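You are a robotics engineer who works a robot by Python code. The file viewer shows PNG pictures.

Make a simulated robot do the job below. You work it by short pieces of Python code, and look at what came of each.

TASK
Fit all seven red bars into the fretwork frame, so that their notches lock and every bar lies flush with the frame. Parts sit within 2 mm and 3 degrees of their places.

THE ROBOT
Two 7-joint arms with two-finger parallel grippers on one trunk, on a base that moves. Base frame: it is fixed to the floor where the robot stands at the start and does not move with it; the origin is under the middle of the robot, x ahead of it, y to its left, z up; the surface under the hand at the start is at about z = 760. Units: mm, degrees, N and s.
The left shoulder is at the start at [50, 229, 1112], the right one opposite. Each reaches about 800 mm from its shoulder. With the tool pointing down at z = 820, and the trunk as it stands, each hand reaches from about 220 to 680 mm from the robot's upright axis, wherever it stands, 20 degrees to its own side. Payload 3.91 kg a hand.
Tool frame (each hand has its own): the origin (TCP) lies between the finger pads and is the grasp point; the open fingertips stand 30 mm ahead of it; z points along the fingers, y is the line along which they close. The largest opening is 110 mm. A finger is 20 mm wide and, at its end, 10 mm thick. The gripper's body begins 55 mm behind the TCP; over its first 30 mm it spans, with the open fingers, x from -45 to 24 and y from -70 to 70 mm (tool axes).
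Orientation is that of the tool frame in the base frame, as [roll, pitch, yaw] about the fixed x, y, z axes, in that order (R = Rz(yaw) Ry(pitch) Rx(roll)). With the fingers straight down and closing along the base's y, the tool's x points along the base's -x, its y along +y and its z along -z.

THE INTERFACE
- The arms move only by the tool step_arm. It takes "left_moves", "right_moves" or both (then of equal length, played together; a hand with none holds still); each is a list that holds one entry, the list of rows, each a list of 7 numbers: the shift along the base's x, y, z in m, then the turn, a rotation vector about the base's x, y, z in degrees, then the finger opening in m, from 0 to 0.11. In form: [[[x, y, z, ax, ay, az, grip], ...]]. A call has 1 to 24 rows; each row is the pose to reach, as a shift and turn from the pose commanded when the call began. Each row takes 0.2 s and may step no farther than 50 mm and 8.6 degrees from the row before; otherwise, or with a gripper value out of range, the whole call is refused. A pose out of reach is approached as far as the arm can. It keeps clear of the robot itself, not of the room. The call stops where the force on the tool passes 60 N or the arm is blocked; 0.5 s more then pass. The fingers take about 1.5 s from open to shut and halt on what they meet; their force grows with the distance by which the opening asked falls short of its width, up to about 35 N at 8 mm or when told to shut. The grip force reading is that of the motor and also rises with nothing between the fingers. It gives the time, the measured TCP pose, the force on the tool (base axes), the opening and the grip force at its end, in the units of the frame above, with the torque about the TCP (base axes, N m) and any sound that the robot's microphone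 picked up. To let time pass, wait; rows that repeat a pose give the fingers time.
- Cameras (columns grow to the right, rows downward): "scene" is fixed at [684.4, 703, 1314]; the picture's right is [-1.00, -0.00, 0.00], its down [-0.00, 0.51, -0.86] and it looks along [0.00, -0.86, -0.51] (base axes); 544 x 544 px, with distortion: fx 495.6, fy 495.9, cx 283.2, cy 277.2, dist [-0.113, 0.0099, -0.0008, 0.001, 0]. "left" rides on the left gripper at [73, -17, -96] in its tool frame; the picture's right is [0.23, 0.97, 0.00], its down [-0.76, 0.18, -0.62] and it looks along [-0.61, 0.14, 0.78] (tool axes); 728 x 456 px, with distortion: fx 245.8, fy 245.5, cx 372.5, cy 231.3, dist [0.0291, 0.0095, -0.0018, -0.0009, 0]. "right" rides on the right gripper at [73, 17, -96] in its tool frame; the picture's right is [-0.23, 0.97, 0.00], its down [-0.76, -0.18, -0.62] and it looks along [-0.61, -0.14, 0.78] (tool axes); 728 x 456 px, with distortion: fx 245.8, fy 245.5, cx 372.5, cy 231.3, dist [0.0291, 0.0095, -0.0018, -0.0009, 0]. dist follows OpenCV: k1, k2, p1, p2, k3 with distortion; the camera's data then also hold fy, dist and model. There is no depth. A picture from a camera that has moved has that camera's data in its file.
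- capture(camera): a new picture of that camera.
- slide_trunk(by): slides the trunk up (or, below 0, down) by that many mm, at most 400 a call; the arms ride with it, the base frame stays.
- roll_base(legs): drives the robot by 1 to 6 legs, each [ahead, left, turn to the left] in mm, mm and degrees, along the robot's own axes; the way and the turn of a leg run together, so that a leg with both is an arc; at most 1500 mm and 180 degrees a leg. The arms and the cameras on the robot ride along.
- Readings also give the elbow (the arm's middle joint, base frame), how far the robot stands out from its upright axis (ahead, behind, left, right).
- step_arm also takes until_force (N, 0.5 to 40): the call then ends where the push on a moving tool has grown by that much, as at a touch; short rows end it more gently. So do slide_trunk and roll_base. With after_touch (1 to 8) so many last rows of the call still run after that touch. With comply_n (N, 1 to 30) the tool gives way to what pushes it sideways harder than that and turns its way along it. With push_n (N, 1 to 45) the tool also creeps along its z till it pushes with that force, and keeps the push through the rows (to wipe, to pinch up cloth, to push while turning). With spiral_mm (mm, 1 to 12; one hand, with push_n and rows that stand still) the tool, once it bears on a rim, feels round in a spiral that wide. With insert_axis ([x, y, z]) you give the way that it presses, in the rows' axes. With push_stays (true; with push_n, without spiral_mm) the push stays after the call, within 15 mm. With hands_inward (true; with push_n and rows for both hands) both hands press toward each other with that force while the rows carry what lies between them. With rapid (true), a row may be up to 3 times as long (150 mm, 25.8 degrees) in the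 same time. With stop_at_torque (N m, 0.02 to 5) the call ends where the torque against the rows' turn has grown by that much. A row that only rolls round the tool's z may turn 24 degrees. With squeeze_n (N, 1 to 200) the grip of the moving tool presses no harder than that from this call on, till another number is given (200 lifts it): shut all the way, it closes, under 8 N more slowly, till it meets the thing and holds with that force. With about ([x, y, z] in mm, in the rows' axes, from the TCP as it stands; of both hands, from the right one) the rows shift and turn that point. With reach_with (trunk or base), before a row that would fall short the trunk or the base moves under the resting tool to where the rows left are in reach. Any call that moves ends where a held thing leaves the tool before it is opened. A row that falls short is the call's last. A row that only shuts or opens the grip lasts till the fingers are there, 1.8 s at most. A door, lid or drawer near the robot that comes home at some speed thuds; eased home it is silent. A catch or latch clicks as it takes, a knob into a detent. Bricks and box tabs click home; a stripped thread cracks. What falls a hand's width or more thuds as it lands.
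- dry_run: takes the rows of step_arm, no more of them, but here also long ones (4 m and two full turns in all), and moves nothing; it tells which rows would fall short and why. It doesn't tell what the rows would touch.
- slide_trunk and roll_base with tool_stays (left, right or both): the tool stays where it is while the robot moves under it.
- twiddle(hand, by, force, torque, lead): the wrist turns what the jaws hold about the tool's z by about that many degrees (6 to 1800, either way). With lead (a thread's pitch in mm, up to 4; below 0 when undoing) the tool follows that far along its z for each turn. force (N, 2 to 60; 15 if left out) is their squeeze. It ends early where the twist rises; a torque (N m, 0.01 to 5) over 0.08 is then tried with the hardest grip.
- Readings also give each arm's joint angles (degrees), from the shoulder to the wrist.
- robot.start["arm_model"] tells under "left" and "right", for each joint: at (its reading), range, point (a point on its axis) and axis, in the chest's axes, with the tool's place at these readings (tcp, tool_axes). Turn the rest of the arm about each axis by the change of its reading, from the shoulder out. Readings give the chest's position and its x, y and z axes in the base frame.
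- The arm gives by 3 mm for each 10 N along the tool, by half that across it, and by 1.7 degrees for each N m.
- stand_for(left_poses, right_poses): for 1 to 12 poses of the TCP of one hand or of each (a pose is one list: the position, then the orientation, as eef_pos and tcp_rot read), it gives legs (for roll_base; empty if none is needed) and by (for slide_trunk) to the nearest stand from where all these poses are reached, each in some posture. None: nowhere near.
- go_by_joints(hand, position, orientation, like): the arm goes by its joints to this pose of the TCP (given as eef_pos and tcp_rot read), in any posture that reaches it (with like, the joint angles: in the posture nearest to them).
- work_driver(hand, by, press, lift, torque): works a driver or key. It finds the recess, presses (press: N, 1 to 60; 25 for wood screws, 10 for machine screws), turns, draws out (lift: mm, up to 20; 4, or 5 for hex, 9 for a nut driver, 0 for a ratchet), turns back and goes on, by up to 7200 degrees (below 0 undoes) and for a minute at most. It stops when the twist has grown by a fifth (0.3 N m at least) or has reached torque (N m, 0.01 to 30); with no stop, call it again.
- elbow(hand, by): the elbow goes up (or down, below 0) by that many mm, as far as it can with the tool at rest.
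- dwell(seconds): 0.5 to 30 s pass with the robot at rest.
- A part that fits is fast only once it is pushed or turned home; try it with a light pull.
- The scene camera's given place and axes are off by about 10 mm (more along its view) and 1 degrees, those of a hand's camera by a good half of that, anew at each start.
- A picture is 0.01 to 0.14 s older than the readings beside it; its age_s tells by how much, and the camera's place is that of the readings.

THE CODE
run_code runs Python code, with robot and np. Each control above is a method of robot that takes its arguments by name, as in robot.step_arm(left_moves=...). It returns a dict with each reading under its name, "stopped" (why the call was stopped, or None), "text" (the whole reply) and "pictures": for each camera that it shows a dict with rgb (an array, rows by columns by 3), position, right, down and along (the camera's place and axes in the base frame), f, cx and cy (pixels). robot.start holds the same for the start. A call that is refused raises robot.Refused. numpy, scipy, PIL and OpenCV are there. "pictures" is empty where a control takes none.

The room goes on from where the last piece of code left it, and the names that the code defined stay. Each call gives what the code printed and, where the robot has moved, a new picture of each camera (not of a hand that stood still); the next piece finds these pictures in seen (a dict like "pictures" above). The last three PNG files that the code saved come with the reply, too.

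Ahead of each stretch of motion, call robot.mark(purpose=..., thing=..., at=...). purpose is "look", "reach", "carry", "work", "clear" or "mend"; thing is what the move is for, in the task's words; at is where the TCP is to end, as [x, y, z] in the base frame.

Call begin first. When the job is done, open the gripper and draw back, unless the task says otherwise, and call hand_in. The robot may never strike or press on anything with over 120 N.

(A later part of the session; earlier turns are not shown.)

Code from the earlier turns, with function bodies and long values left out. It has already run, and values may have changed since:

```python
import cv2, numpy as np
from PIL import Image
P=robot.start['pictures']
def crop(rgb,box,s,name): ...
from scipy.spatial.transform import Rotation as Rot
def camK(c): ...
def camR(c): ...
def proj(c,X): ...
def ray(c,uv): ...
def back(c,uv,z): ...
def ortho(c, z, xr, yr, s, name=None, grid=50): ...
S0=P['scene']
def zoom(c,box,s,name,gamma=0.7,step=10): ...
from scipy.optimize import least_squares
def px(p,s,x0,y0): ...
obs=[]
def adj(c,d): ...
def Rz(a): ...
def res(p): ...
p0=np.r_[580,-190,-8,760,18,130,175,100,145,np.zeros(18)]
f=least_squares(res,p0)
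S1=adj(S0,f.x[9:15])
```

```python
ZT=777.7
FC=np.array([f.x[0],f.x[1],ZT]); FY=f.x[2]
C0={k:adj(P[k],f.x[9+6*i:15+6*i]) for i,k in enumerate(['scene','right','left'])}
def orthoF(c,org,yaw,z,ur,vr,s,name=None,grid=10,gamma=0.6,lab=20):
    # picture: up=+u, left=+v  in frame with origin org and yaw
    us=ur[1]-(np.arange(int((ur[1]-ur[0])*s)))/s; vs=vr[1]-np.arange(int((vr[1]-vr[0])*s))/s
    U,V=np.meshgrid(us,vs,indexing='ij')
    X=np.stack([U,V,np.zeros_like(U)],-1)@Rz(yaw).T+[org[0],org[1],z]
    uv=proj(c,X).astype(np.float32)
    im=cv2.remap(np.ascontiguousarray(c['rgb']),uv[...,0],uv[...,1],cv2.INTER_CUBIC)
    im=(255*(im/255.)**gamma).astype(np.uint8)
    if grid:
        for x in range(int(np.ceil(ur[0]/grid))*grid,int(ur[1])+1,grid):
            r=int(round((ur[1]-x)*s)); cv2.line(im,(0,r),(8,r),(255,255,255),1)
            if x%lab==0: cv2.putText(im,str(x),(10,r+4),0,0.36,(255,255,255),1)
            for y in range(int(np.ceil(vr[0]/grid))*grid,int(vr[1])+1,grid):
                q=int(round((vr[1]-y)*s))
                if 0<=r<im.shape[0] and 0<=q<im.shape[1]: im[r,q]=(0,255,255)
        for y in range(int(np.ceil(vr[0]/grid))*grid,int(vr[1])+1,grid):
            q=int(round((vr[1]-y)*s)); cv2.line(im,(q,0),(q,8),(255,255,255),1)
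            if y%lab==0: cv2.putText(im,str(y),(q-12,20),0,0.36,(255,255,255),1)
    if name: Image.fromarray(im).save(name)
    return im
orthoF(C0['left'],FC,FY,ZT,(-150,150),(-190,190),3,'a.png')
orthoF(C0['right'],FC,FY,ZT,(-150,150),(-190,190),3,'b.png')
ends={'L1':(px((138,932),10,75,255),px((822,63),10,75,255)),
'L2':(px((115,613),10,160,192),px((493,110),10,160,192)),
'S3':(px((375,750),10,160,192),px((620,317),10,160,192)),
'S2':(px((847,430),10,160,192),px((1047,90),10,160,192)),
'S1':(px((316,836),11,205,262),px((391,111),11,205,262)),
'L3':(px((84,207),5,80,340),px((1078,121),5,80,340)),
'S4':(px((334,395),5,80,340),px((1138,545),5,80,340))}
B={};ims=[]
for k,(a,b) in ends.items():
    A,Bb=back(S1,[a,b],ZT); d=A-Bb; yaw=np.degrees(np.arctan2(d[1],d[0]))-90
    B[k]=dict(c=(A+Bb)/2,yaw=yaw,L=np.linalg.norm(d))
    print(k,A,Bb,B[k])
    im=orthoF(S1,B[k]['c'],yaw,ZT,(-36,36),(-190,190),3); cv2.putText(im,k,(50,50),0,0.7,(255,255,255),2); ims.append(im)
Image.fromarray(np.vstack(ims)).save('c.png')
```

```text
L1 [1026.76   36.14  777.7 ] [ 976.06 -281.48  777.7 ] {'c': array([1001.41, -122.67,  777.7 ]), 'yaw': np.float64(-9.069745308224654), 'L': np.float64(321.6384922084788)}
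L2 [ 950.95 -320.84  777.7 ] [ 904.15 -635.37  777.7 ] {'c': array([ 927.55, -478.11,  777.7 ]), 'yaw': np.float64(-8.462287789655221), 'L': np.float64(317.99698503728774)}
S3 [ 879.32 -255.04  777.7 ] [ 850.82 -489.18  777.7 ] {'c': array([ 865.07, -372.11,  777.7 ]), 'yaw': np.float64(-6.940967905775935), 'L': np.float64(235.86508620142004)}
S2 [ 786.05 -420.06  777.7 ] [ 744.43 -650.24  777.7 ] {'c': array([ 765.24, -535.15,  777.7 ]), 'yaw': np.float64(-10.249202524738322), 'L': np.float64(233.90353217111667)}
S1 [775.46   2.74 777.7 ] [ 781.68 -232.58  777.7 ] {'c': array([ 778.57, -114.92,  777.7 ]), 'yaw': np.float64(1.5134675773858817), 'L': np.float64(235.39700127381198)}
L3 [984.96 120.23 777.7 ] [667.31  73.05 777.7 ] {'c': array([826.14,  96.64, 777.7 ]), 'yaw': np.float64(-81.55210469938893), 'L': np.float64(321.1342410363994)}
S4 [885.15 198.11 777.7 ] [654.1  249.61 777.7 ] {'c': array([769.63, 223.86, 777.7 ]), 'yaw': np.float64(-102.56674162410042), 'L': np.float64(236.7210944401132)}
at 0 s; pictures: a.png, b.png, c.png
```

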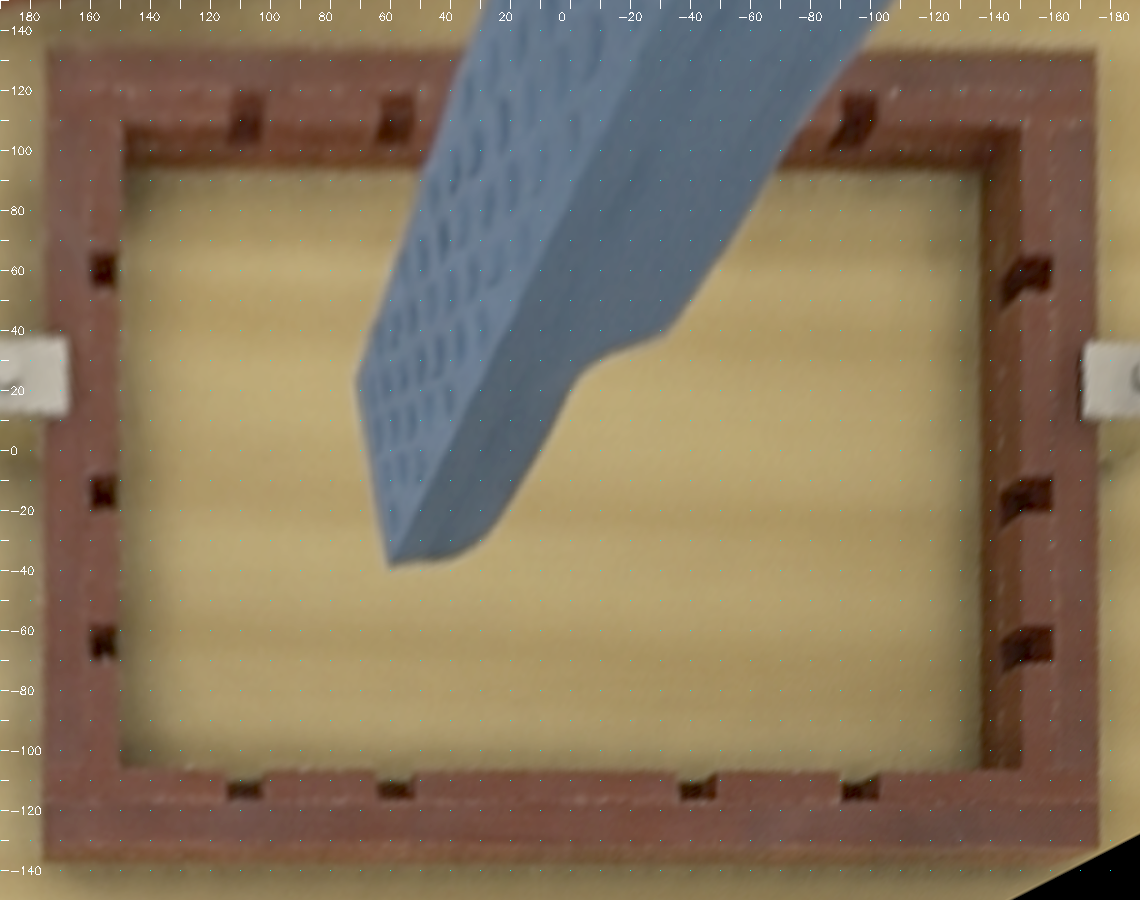

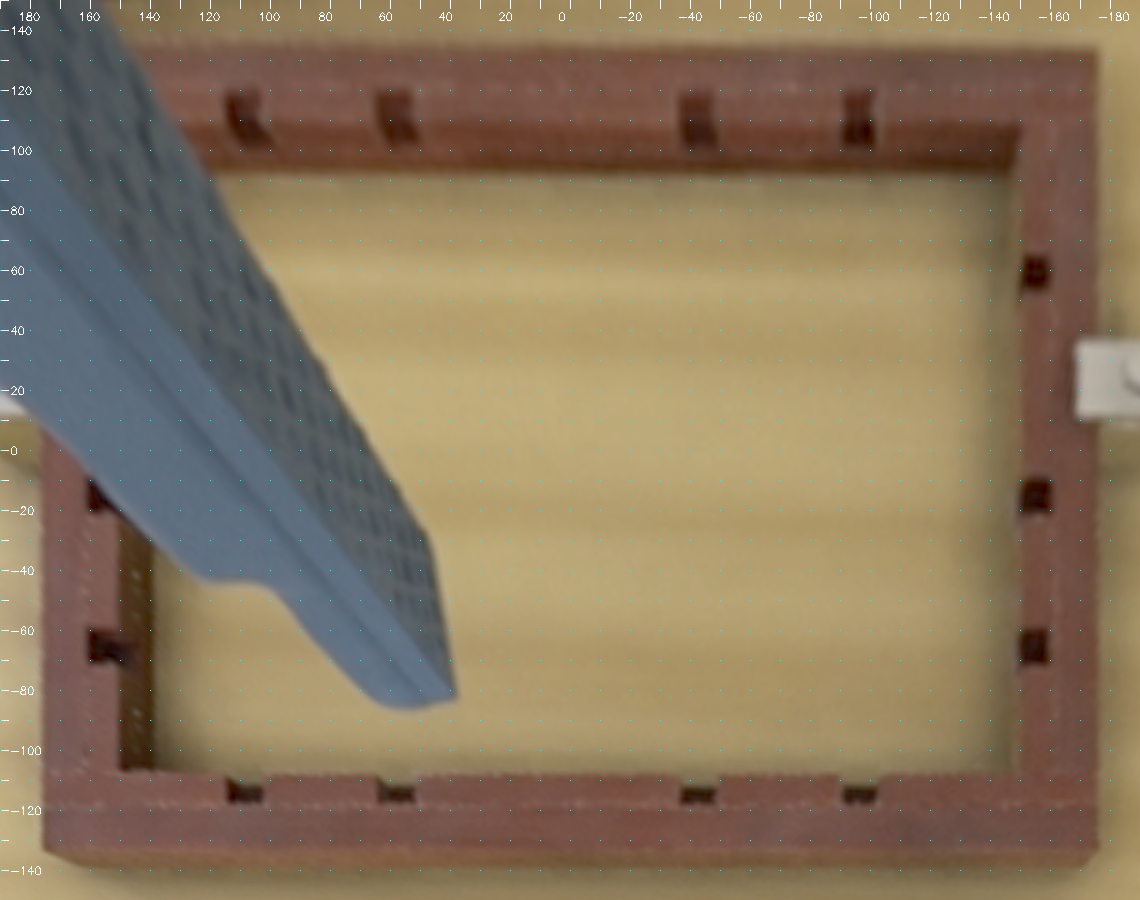

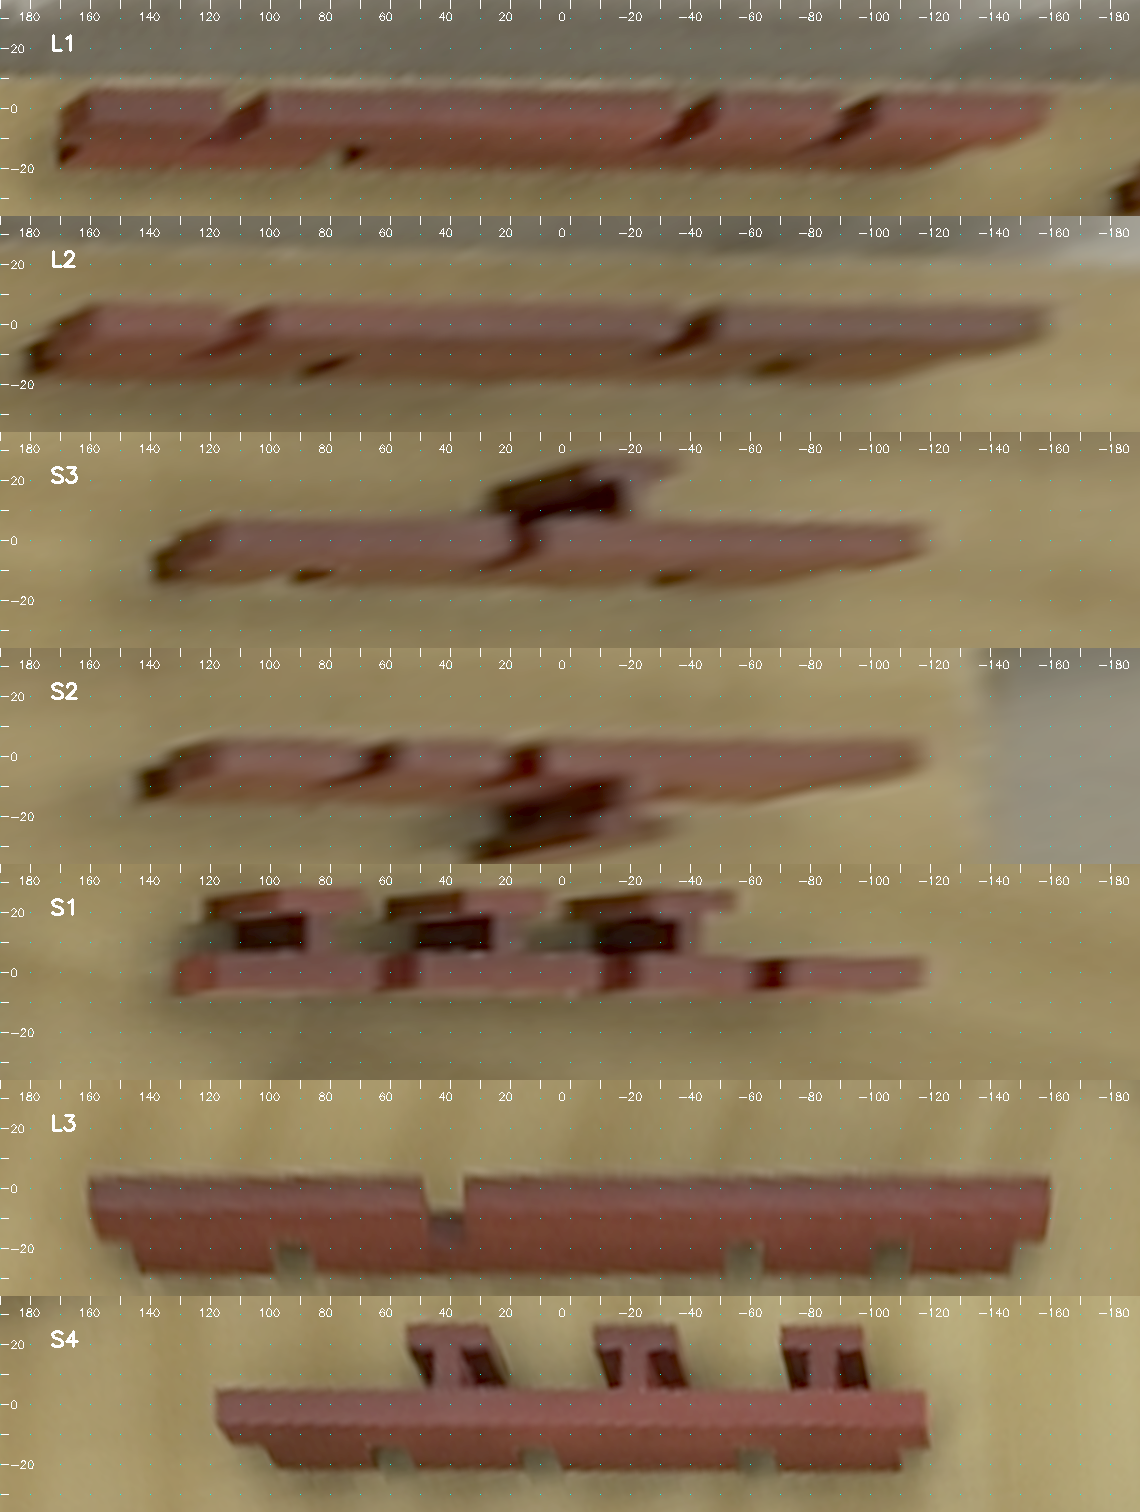

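```python
zoom(S0,(400,280,544,544),4,'a.png',step=20)
ortho(C0['left'],0,(-200,1600),(-1500,1300),0.42,'b.png',grid=200)
ortho(C0['right'],0,(-200,1600),(-1900,900),0.42,'c.png',grid=200)
def toF(X): return (np.asarray(X)-FC)@Rz(FY)
def fromF(u,v,z=0): return Rz(FY)@np.array([u,v,z])+FC
print('table',toF(back(S1,[(208,195),(405,208),(10,442),(434,500)],760)),back(S1,[(208,195),(405,208),(10,442),(434,500)],760))
def tool_rpy(yaw): return [180,0,180+yaw]
for k,b in B.items():
    print(k,toF(b['c']))
    for hand in ['left','right']:
        for dy in (90,-90):
            r=robot.stand_for(**{hand+'_poses':[[b['c'][0],b['c'][1],795]+tool_rpy(b['yaw']+dy)]})
            print('  ',hand,dy,r['text'][:200])
```

```text
table [[ 431.49 -489.02  -17.7 ]
 [-166.43 -485.02  -17.7 ]
 [ 430.88  502.58  -17.7 ]
 [-162.94  490.27  -17.7 ]] [[ 922.38 -742.21  760.  ]
 [ 333.05 -641.18  760.  ]
 [1082.8   236.32  760.  ]
 [ 494.85  320.6   760.  ]]
L1 [408.87 135.13   0.  ]
   left 90 legs: [[225.0, -75.0, 0.0], [0.0, 0.0, -90.0]]
by: -100.0
   left -90 legs: [[225.0, -75.0, 0.0], [0.0, 0.0, -90.0]]
by: -100.0
   right 90 legs: [[225.0, 0.0, 0.0], [0.0, 0.0, 60.0]]
by: -100.0
   right -90 legs: [[225.0, 0.0, 0.0], [0.0, 0.0, 60.0]]
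by: -100.0
L2 [ 393.7  -227.58    0.  ]
   left 90 legs: [[525.0, -975.0, 0.0]]
by: 0.0
   left -90 legs: [[525.0, -975.0, 0.0]]
by: 0.0
   right 90 legs: [[150.0, -300.0, 0.0], [0.0, 0.0, 60.0]]
by: -100.0
   right -90 legs: [[150.0, -300.0, 0.0], [0.0, 0.0, 60.0]]
by: -100.0
S3 [ 314.84 -133.13    0.  ]
   left 90 legs: [[225.0, -75.0, 0.0], [0.0, 0.0, -90.0]]
by: -100.0
   left -90 legs: [[225.0, -75.0, 0.0], [0.0, 0.0, -90.0]]
by: -100.0
   right 90 legs: [[225.0, -75.0, 0.0], [0.0, 0.0, 30.0]]
by: -100.0
   right -90 legs: [[225.0, -75.0, 0.0], [0.0, 0.0, 30.0]]
by: -100.0
S2 [ 242.81 -310.22    0.  ]
   left 90 legs: [[150.0, -300.0, 0.0], [0.0, 0.0, -60.0]]
by: -100.0
   left -90 legs: [[150.0, -300.0, 0.0], [0.0, 0.0, -60.0]]
by: -100.0
   right 90 legs: [[225.0, -150.0, 0.0], [0.0, 0.0, 15.0]]
by: -100.0
   right -90 legs: [[225.0, -150.0, 0.0], [0.0, 0.0, 15.0]]
by: -100.0
S1 [187.72 106.6    0.  ]
   left 90 legs: [[225.0, -225.0, 0.0], [0.0, 0.0, -15.0]]
by: 0.0
   left -90 legs: [[225.0, -225.0, 0.0], [0.0, 0.0, -15.0]]
by: 0.0
   right 90 legs: [[225.0, 0.0, 0.0], [0.0, 0.0, 15.0]]
by: 0.0
   right -90 legs: [[225.0, 0.0, 0.0], [0.0, 0.0, 15.0]]
by: 0.0
L3 [200.31 323.07   0.  ]
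   left 90 legs: [[225.0, 0.0, 0.0], [0.0, 0.0, -30.0]]
by: 0.0
   left -90 legs: [[225.0, 0.0, 0.0], [0.0, 0.0, -30.0]]
by: 0.0
   right 90 legs: [[225.0, 75.0, 0.0], [0.0, 0.0, 30.0]]
by: -100.0
   right -90 legs: [[225.0, 75.0, 0.0], [0.0, 0.0, 30.0]]
by: -100.0
S4 [123.89 439.43   0.  ]
   left 90 legs: [[225.0, 0.0, 0.0], [0.0, 0.0, -15.0]]
by: 0.0
   left -90 legs: [[225.0, 0.0, 0.0], [0.0, 0.0, -15.0]]
by: 0.0
   right 90 legs: [[150.0, 75.0, 0.0], [0.0, 0.0, 60.0]]
by: 0.0
   right -90 legs: [[150.0, 75.0, 0.0], [0.0, 0.0, 60.0]]
by: 0.0
at 0 s; pictures: scene, a.png, b.png, c.png
```

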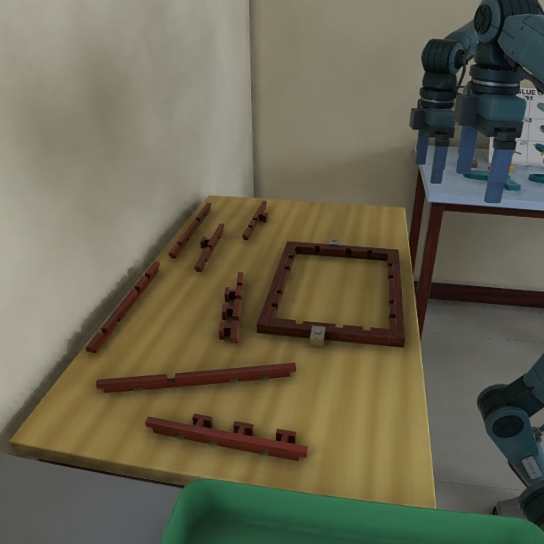

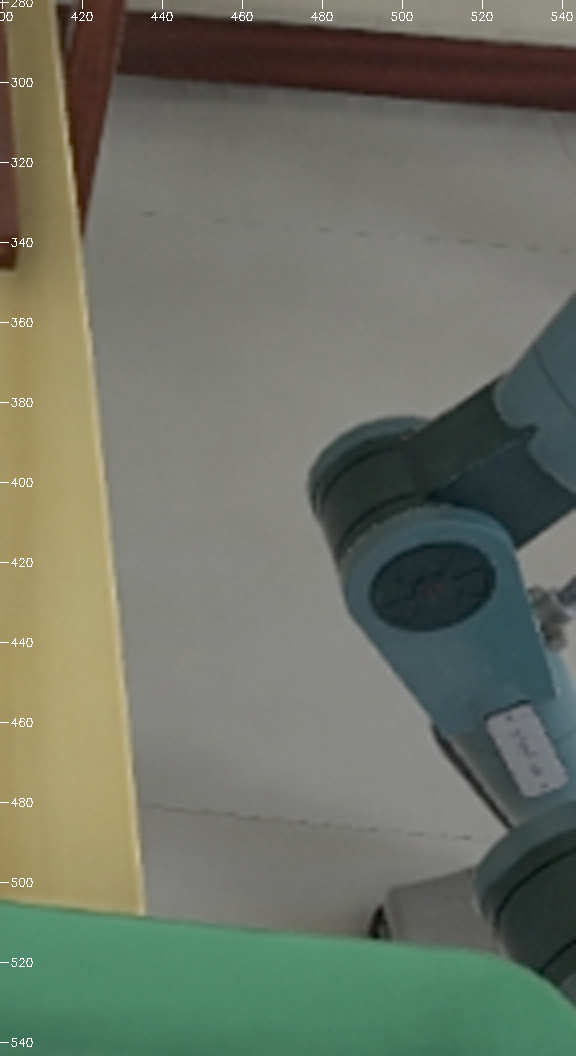

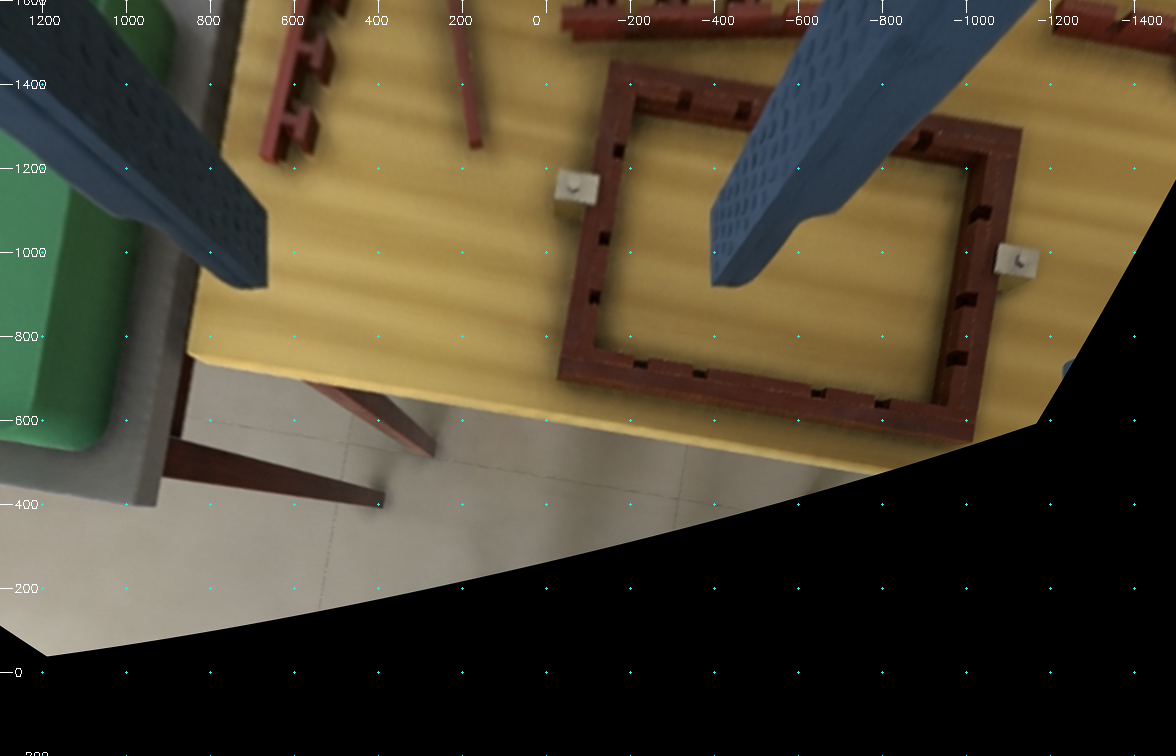

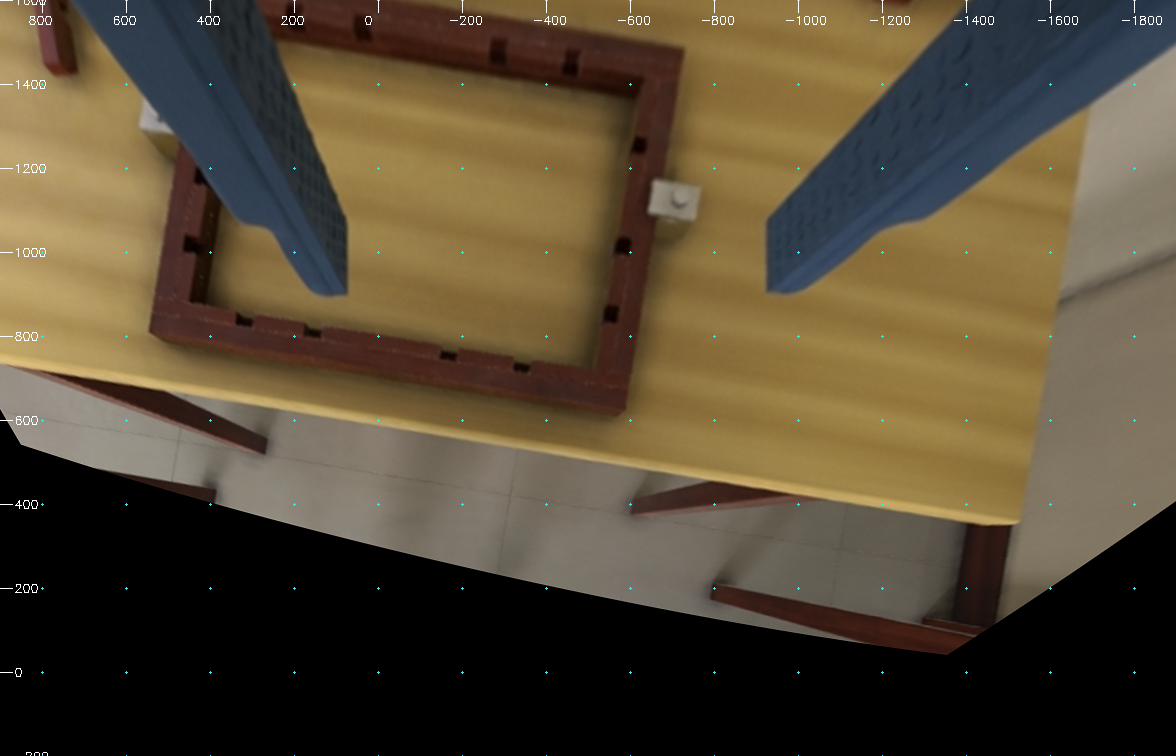

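```python
def backplane(c,uv,n,d):
    r=ray(c,uv); n=np.array(n,float); t=(d-c['position']@n)/(r@n); return c['position']+r*t[:,None]
for y in (0,40,70):
    print(y,backplane(S1,[(508,427),(492,427),(523,427),(485,425),(477,400),(500,384),(524,373),(543,353),(510,460),(527,486),(519,498),(493,510)],[0,1,0],y).round(0).tolist())
print(back(S1,[(493,510),(497,503),(518,497)],200),back(S1,[(493,510),(497,503),(518,497)],100))
zoom(S0,(220,0,290,210),5,'a.png',step=20)
zoom(P['right'],(0,0,260,400),3,'b.png',step=20)
zoom(P['right'],(560,150,728,456),3,'c.png',step=20);
```

```text
0 [[220.0, 0.0, 540.0], [255.0, 0.0, 542.0], [187.0, 0.0, 539.0], [272.0, 0.0, 548.0], [305.0, 0.0, 620.0], [268.0, 0.0, 661.0], [226.0, 0.0, 688.0], [202.0, 0.0, 737.0], [188.0, 0.0, 434.0], [120.0, 0.0, 338.0], [127.0, 0.0, 293.0], [180.0, 0.0, 249.0]]
40 [[247.0, 40.0, 584.0], [280.0, 40.0, 585.0], [215.0, 40.0, 583.0], [295.0, 40.0, 592.0], [326.0, 40.0, 659.0], [291.0, 40.0, 698.0], [252.0, 40.0, 724.0], [229.0, 40.0, 769.0], [216.0, 40.0, 484.0], [152.0, 40.0, 393.0], [158.0, 40.0, 351.0], [209.0, 40.0, 309.0]]
70 [[267.0, 70.0, 617.0], [298.0, 70.0, 618.0], [237.0, 70.0, 616.0], [313.0, 70.0, 624.0], [343.0, 70.0, 689.0], [309.0, 70.0, 726.0], [272.0, 70.0, 750.0], [250.0, 70.0, 794.0], [237.0, 70.0, 522.0], [176.0, 70.0, 435.0], [182.0, 70.0, 394.0], [230.0, 70.0, 355.0]]
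[[156.81 -32.34 200.  ]
 [139.47 -52.24 200.  ]
 [ 77.25 -67.15 200.  ]] [[ 109.23  -98.54  100.  ]
 [  90.33 -120.23  100.  ]
 [  22.51 -136.48  100.  ]]
at 0 s; pictures: a.png, b.png, c.png
```

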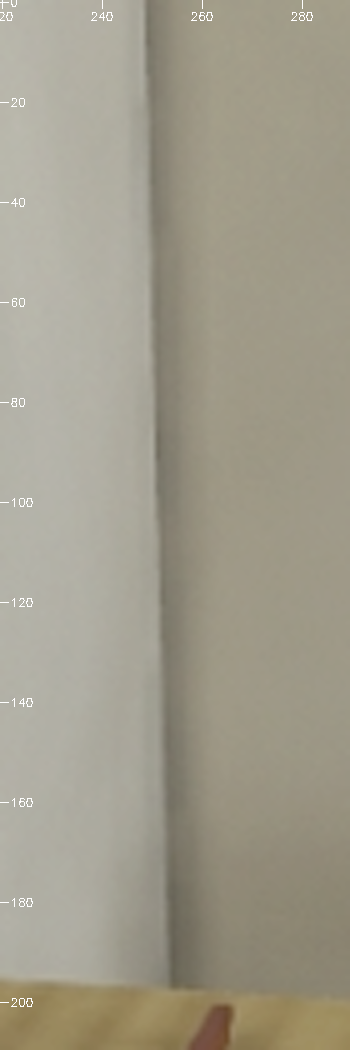

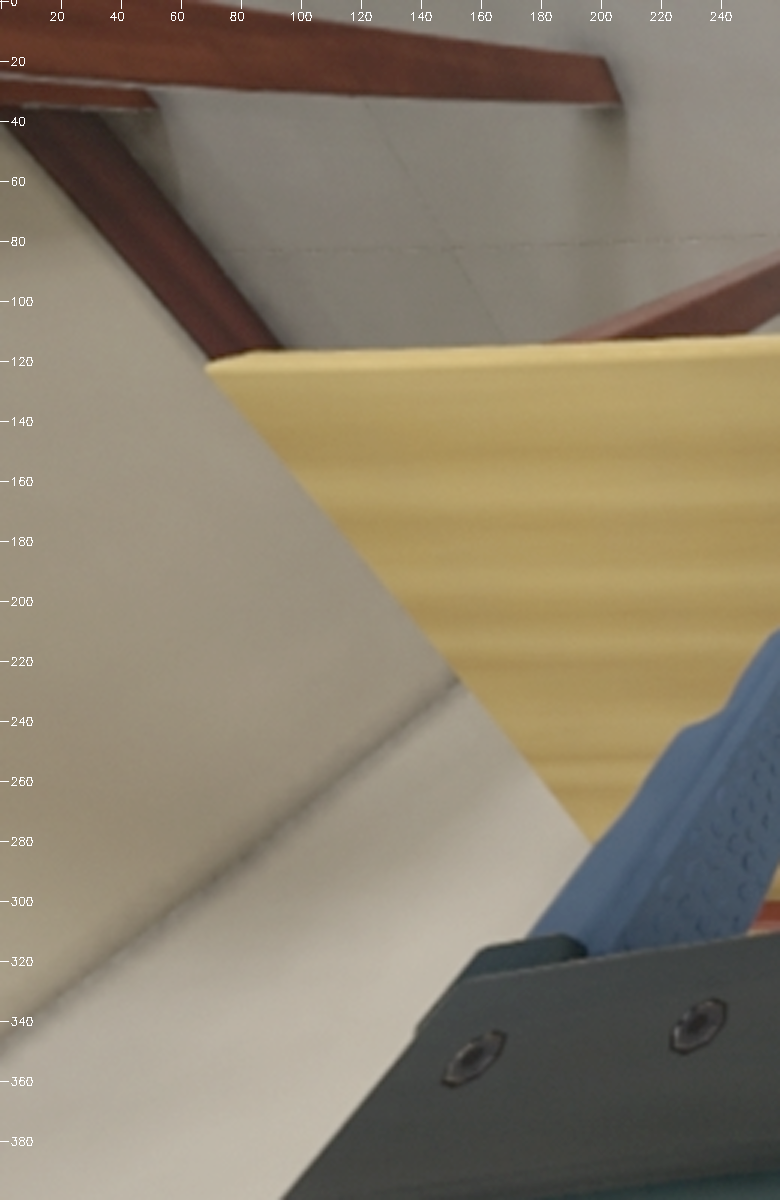

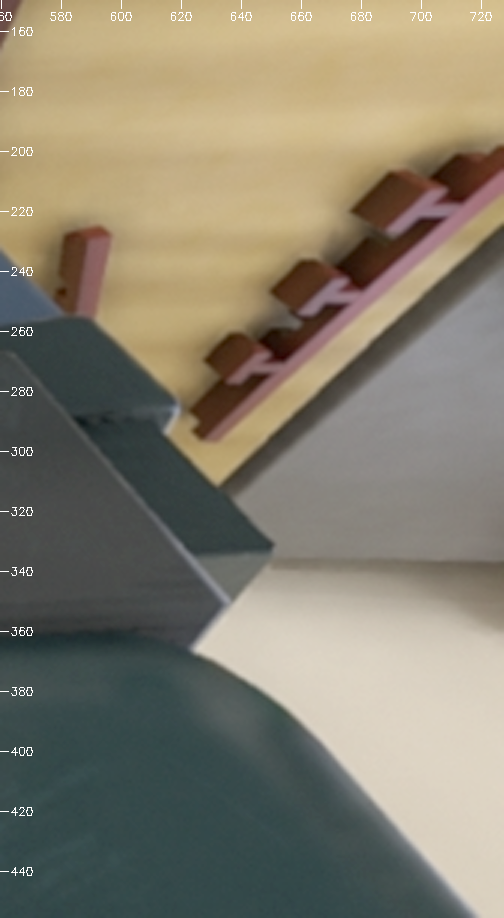

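```python
for a in [(248.3,5),(251,100),(253.3,190)]:
  for b in [(152,226),(80,285),(3,347)]:
    d1=ray(S1,[a])[0][:2]; d2=ray(C0['right'],[b])[0][:2]
    t=np.linalg.solve(np.c_[d1,-d2],C0['right']['position'][:2]-S1['position'][:2])
    X=S1['position'][:2]+t[0]*d1; print(X,toF([*X,0])[:2])
print('grey table back',toF(back(C0['right'],[(652,336),(726,336)],740)))
print('grey table front',toF(back(C0['left'],[(572,106),(727,170)],740)),back(C0['left'],[(572,106),(727,170)],740))
print('blue table',toF(back(S1,[(427,197),(543,205),(415,148)],760)),back(S1,[(427,197),(543,205),(415,148)],760))
AM=robot.start['arm_model']
def fk(hand,q,allp=False):
    m=AM[hand]; R=np.eye(3); t=np.zeros(3); pts=[]
    for i in range(7):
        p=np.array(m['point'][i]); a=np.array(m['axis'][i]); a=a/np.linalg.norm(a)
        pts.append(R@p+t)
        Ri=Rot.from_rotvec(a*np.radians(q[i]-m['at'][i])).as_matrix()
        t=t+R@(p-Ri@p); R=R@Ri
    T=R@np.array(m['tcp'])+t; RR=R@np.array(m['tool_axes']).T
    return (T,RR,pts) if allp else (T,RR)
for h in ['left','right']:
    p=np.array(AM[h]['point']); print(np.linalg.norm(p[3]-p[1]),np.linalg.norm(p[5]-p[3]))
    for e in (2,10,20,30,45,90,144):
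        q=np.array(AM[h]['at']); q[3]=e; _,_,pts=fk(h,q,True); print(e,np.linalg.norm(pts[5]-pts[1]).round(),end='; ')
```

```text
[  832.75 -1502.81] [  466.55 -1254.07]
[  832.33 -1496.52] [  465.12 -1247.93]
[  831.19 -1479.44] [  461.21 -1231.27]
[  830.93 -1498.27] [  464.02 -1249.89]
[  830.52 -1492.01] [  462.6  -1243.78]
[  829.39 -1475.03] [  458.73 -1227.21]
[  831.9 -1500.7] [  465.37 -1252.13]
[  831.48 -1494.42] [  463.94 -1246.  ]
[  830.35 -1477.39] [  460.06 -1229.38]
grey table back [[480.04 646.89 -37.7 ]
 [474.19 808.77 -37.7 ]]
grey table front [[-299.85  522.09  -37.7 ]
 [-314.42  879.68  -37.7 ]] [[364.93 374.23 740.  ]
 [408.62 729.44 740.  ]]
blue table [[ -238.92  -589.16   -17.7 ]
 [ -594.75  -595.23   -17.7 ]
 [ -239.1  -1150.05   -17.7 ]] [[  244.61  -732.17   760.  ]
 [ -107.48  -680.38   760.  ]
 [  153.35 -1285.58   760.  ]]
310.5945588705636 300.6507275893408
2 611.0; 10 611.0; 20 608.0; 30 600.0; 45 579.0; 90 460.0; 144 227.0; 310.65622478875264 300.61954360952654
2 611.0; 10 611.0; 20 608.0; 30 600.0; 45 579.0; 90 460.0; 144 227.0;
at 0 s; pictures: none, as the robot has not moved
```

```python
LOG=[]
def keep(r,tag=''):
    global last
    last=r; LOG.append((tag,r)); return r
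keep(robot.start,'start')
def leg_to(u,v,hd):
    x,y,h=last['robot x, y, heading']; T=fromF(u,v); th=hd+FY-h
    d=Rz(-h-th/2)@np.array([T[0]-x,T[1]-y,0]); k=1 if abs(th)<1e-3 else np.radians(th/2)/np.sin(np.radians(th/2))
    return [float(d[0]*k),float(d[1]*k),float(th)]
lg=leg_to(-378,70,-35); print(lg)
robot.mark(purpose='reach',thing='red bar (short, all notches up)',at=[789,-93,795])
r=keep(robot.roll_base(legs=[lg]),'standA'); print(r['text'])
print(toF([*r['robot x, y, heading'][:2],0]))
```

```text
[222.00310350739574, 25.38810915062577, -44.24512718381519]
clock: 2.6
left_eef_pos: [529.0, -328.5, 1103.9]
left_tcp_rot: [180.0, 0.0, 134.5]
left_contact_force: [0.1, -0.1, 0.4]
left_wrist_torque: [-0.01, 0.0, -0.01]
left_finger_gap: 110.0
left_gripper_force: 0.0
left_joint angles: [105.8, 19.4, -76.7, 93.1, -73.4, 107.2, -102.1]
left_elbow: [668.7, -82.2, 1197.2]
right_eef_pos: [313.4, -519.9, 1026.9]
right_tcp_rot: [179.9, -0.1, 134.6]
right_contact_force: [1.0, 0.6, 0.0]
right_wrist_torque: [-0.02, -0.01, 0.0]
right_finger_gap: 109.6
right_gripper_force: 0.0
right_joint angles: [-33.4, 133.2, 39.0, 114.0, -58.3, 74.1, -134.2]
right_elbow: [19.2, -504.2, 1287.8]
trunk travel left (down, up): [-332.0, 171.0]
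robot x, y, heading: [210.9, -60.6, -45.6]
stands out: [459.0, 295.0, 377.0, 520.0]
chest position: [209.9, -59.1, 1112.4]
chest axes: [[0.7015, -0.7127, 0.0003], [0.7127, 0.7015, -0.0002], [-0.0001, 0.0004, 1.0]]
[-381.23   68.02 -777.7 ]
at 3 s; pictures: scene, right, left
```

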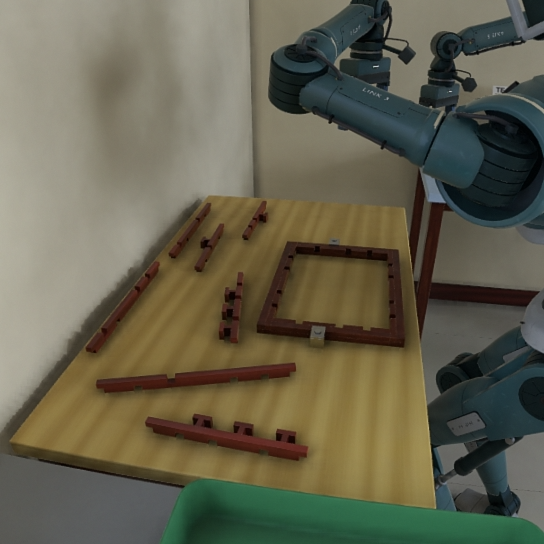

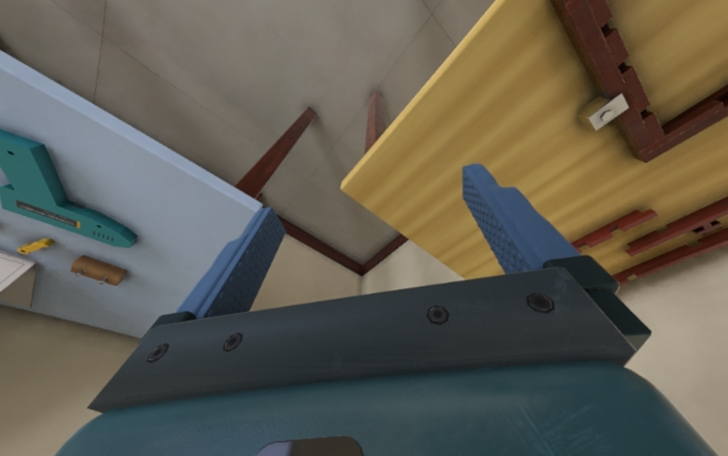

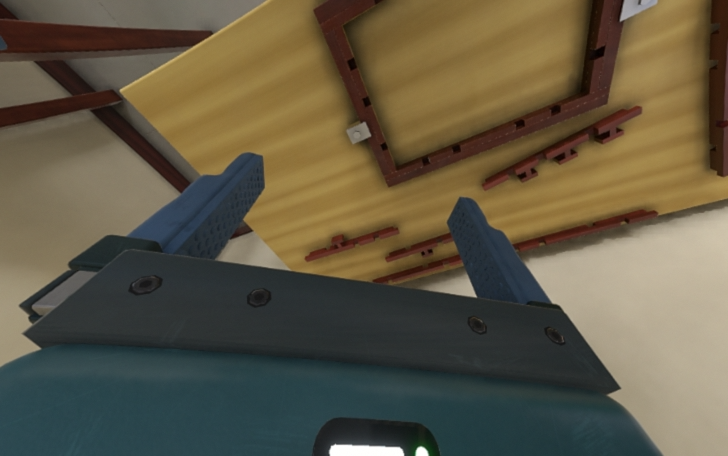

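```python
D0=dict(W=10.5,H=17.5,N=12.3,ou=133.5,ov=175.5,iu=107.1,iv=149.6,sd=11.5,te=10.5,sh=0.8,u0=59.5,u1=-15,u2=-65,v0=108,v1=58,v2=-42.5,v3=-96.5,Ts=8,Th=28,Tt=8,Tr=27,t0=83,t1=22,t2=-40,zt=760.3)
# bars are modelled in the frame's axes (as placed): short along u, long along v. yaw is that of these axes.
SPEC={'S1':('S',[1,1,1],-1,[0,1,2],'v1'),'S2':('S',[0,1,1],-1,[1],'v3'),'S3':('S',[0,1,0],1,[1],'v0'),'S4':('S',[0,0,0],1,[0,1,2],'v2'),
      'L1':('L',[1,0,1,1],0,[],'u0'),'L2':('L',[1,0,1,0],0,[],'u2'),'L3':('L',[0,0,1,0],0,[],'u1')}
def boxes(k,D):
    H=D['H'];h=H/2;n=D['N']/2;w=D['W']/2; us=[D['u0'],D['u1'],D['u2']]; vs=[D['v0'],D['v1'],D['v2'],D['v3']]; b=[]
    def segs(a,cuts):
        e=[-a]
        for c in sorted(cuts): e+=[c-n,c+n]
        e.append(a); return list(zip(e[::2],e[1::2]))
    if k=='F':
        ou,ov,iu,iv,sd=[D[x] for x in ('ou','ov','iu','iv','sd')]
        for s in (1,-1):
            b.append([s*(iu+sd),s*ou,-ov,ov,0,H]); b.append([s*iu,s*(iu+sd),-ov,ov,0,h])
            for a0,a1 in segs(ov,vs): b.append([s*iu,s*(iu+sd),a0,a1,h,H])
            b.append([-iu,iu,s*(iv+sd),s*ov,0,H]); b.append([-iu,iu,s*iv,s*(iv+sd),0,h])
            for a0,a1 in segs(iu,us): b.append([a0,a1,s*iv,s*(iv+sd),h,H])
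    else:
        t,up,side,Ts,_=SPEC[k]; pos=us if t=='S' else vs; i=D['iu'] if t=='S' else D['iv']
        for a0,a1 in segs(i+D['te'],[p for p,u in zip(pos,up) if u]): b.append([a0,a1,-w,w,h,H])
        for a0,a1 in segs(i-D['sh'],[p for p,u in zip(pos,up) if not u]): b.append([a0,a1,-w,w,0,h])
        for j in Ts:
            c=D['t%d'%j]
            b.append([c-D['Ts']/2,c+D['Ts']/2,side*w,side*(D['Tr']-D['Tt']),0,H]); b.append([c-D['Th']/2,c+D['Th']/2,side*(D['Tr']-D['Tt']),side*D['Tr'],0,H])
        if t=='L': b=[[x[2],x[3],x[0],x[1],x[4],x[5]] for x in b]
    b=np.array(b,float).reshape(-1,3,2); return b.min(2),b.max(2)
def poseRT(p,D):  # x,y,yaw,dz,rx,ry
    return Rz(p[2])@Rot.from_rotvec(np.radians([p[4],p[5],0])).as_matrix(),np.array([p[0],p[1],D['zt']+p[3]])
def inside(X,lo,hi): return ((X[:,None]>=lo-1e-6)&(X[:,None]<=hi+1e-6)).all(2).any(1)
def edge_samples(k,D,step=2.0):
    lo,hi=boxes(k,D); bi=[];fr=[];ax=[];sg=[]
    for i in range(len(lo)):
        for a in range(3):
            L=hi[i,a]-lo[i,a]; m=max(1,int(L/step)); o=[j for j in range(3) if j!=a]
            for s0 in (0,1):
                for s1 in (0,1):
                    F=np.zeros((m,3)); F[:,a]=(np.arange(m)+.5)/m; F[:,o[0]]=s0; F[:,o[1]]=s1
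                    G=np.zeros((m,2,3)); G[:,0,o[0]]=2*s0-1; G[:,1,o[1]]=2*s1-1
                    bi+= [i]*m; fr.append(F); ax+=[a]*m; sg.append(G)
    bi=np.array(bi);fr=np.vstack(fr);ax=np.array(ax);sg=np.vstack(sg)
    X=lo[bi]+fr*(hi[bi]-lo[bi]); e=0.2
    ok=~inside(X+e*(sg[:,0]+sg[:,1]),lo,hi)&~inside(X+e*(sg[:,0]-sg[:,1]),lo,hi)&~inside(X+e*(-sg[:,0]+sg[:,1]),lo,hi)
    return bi[ok],fr[ok],ax[ok],sg[ok],X[ok]
def cast(o,d,objs,D):
    best=np.full(len(d),np.inf)
    for k,p in objs.items():
        R,t=poseRT(p,D); lo,hi=boxes(k,D); ol=(o-t)@R; dl=d@R; dl=np.where(abs(dl)<1e-9,1e-9,dl)
        t0=(lo-ol)[None]/dl[:,None]; t1=(hi-ol)[None]/dl[:,None]
        tn=np.minimum(t0,t1).max(2); tf=np.maximum(t0,t1).min(2)
        tn=np.where((tn<tf)&(tn>0),tn,np.inf); best=np.minimum(best,tn.min(1))
    return best
from scipy.ndimage import map_coordinates
def visible_edges(c,k,objs,D,step=2.0):
    bi,fr,ax,sg,X=edge_samples(k,D,step); R,t=poseRT(objs[k],D); Xw=X@R.T+t; o=c['position']
    d=Xw-o; dist=np.linalg.norm(d,axis=1); d/=dist[:,None]
    uv=proj(c,Xw); Hh,Ww=c['rgb'].shape[:2]
    ok=(uv[:,0]>5)&(uv[:,0]<Ww-6)&(uv[:,1]>5)&(uv[:,1]<Hh-6)&(d@c['along']>0.4)
    idx=np.where(ok)[0]
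    if len(idx): idx=idx[cast(o,d[idx],objs,D)>dist[idx]-0.3]
    T=np.eye(3)[ax[idx]]@R.T; tg=proj(c,Xw[idx]+0.5*T)-uv[idx]; tl=np.linalg.norm(tg,axis=1); tg/=tl[:,None]+1e-9
    return dict(bi=bi[idx],fr=fr[idx],uv=uv[idx],tg=tg,Xw=Xw[idx],pl=tl*2*step,ax=ax[idx],X=X[idx])
def measure(c,k,objs,D,rng=3,step=2.0):
    E=visible_edges(c,k,objs,D,step)
    if len(E['uv'])==0: return None
    uv=E['uv']; n=np.c_[-E['tg'][:,1],E['tg'][:,0]]; o=c['position']
    def hit(q): return np.isfinite(cast(o,ray(c,q),objs,D))
    hp=hit(uv+0.4*n); hm=hit(uv-0.4*n); n=np.where((hp&~hm)[:,None],-n,n); ok=hp!=hm
    for s in (-1.5,1.5): ok&=~hit(uv+2.5*n+s*E['tg'])&hit(uv-2*n+s*E['tg'])
    ss=np.arange(-rng-3,rng+3.01,0.25); img=c['rgb'].astype(float); pr=0
    for s in (-0.7,0,0.7):
        Q=uv[:,None]+ss[None,:,None]*n[:,None]+s*E['tg'][:,None]
        pr=pr+np.stack([map_coordinates(img[...,ch],[Q[...,1],Q[...,0]],order=1,mode='nearest') for ch in range(3)],-1)/3
    G=pr[...,1]; g=np.zeros_like(G); g[:,3:-3]=G[:,6:]-G[:,:-6]; g[:,abs(ss)>rng]=0
    j=g.argmax(1); j=np.clip(j,10,len(ss)-11); ar=np.arange(len(j))
    ci=pr[ar,j-8]; co=pr[ar,j+8]
    ok&=(g[ar,j]>12)&(ci[:,0]>1.25*ci[:,1])&(ci[:,0]>1.3*ci[:,2])&(co[:,1]>0.72*co[:,0])&(co[:,0]>co[:,1]*0.98)&(co[:,1]>ci[:,1]+25)&(abs(ss[j])<rng)
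    win=np.stack([G[ar,j+q] for q in range(-7,8)],1); a=np.clip((win-ci[:,1:2])/(co[:,1:2]-ci[:,1:2]+1e-6),0,1)
    # half-level crossing
    m=np.clip((a<0.5).sum(1),1,14); a0=a[ar,m-1]; a1=a[ar,m]; off=ss[j]+(m-1-7+np.clip((0.5-a0)/(a1-a0+1e-9),0,1))*0.25
    if ok.sum()==0: return None
    return dict(k=k,bi=E['bi'][ok],fr=E['fr'][ok],n=n[ok],m=(uv+off[:,None]*n)[ok],w=np.sqrt(np.clip(E['pl'][ok]/3,0,1)),off=off[ok],ax=E['ax'][ok])
def overlay(c,objs,D,name,box=None,s=2,ms=None,gamma=0.7):
    Hh,Ww=c['rgb'].shape[:2]; box=box or (0,0,Ww,Hh)
    im=zoom(c,box,s,None,gamma=gamma,step=50 if s<4 else 20)
    def dot(uv,col):
        q=np.floor((uv-box[:2]+0.5)*s).astype(int); q=q[(q[:,0]>=0)&(q[:,1]>=0)&(q[:,0]<im.shape[1])&(q[:,1]<im.shape[0])]; im[q[:,1],q[:,0]]=col
    for k in objs: dot(visible_edges(c,k,objs,D,1.0)['uv'],(0,255,255))
    for m in (ms or []): dot(m['m'],(255,255,255))
    if name: Image.fromarray(im).save(name)
    return im
OBJ={'F':np.array([FC[0],FC[1],FY,0,0,0.])}
for k,dy in dict(S1=90,S2=-90,S3=-90,S4=-90,L1=0,L2=0,L3=180).items(): OBJ[k]=np.array([*B[k]['c'][:2],B[k]['yaw']+dy,0,0,0.])
print(last['pictures'].keys(),seen.keys())
def Rtool(rpy): return Rot.from_euler('xyz',rpy,degrees=True).as_matrix()
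for h in ('left','right'):
  for rr,c in ((robot.start,P[h]),(last,seen[h])):
    R=Rtool(rr[h+'_tcp_rot']); print(h,(c['position']-rr[h+'_eef_pos'])@R,(camR(c)@R).round(4).tolist())
SA=dict(seen)
overlay(S1,OBJ,D0,'a.png',(60,180,430,480),3); overlay(seen['left'],OBJ,D0,'b.png',(280,0,728,300),3);
```

```text
dict_keys([]) dict_keys(['scene', 'right', 'left'])
left [ 72.37 -16.47 -96.85] [[0.229, 0.9734, -0.0017], [-0.7596, 0.1776, -0.6256], [-0.6087, 0.1446, 0.7801]]
left [ 73.59 -18.25 -94.3 ] [[0.227, 0.9739, -0.0002], [-0.7607, 0.1772, -0.6245], [-0.6081, 0.1419, 0.7811]]
right [ 74.8   15.63 -94.95] [[-0.2286, 0.9735, 0.0006], [-0.7611, -0.1783, -0.6236], [-0.607, -0.143, 0.7817]]
right [ 72.82  14.93 -95.15] [[-0.2287, 0.9735, -0.0], [-0.76, -0.1785, -0.6249], [-0.6084, -0.1429, 0.7807]]
at 3 s; pictures: a.png, b.png
```

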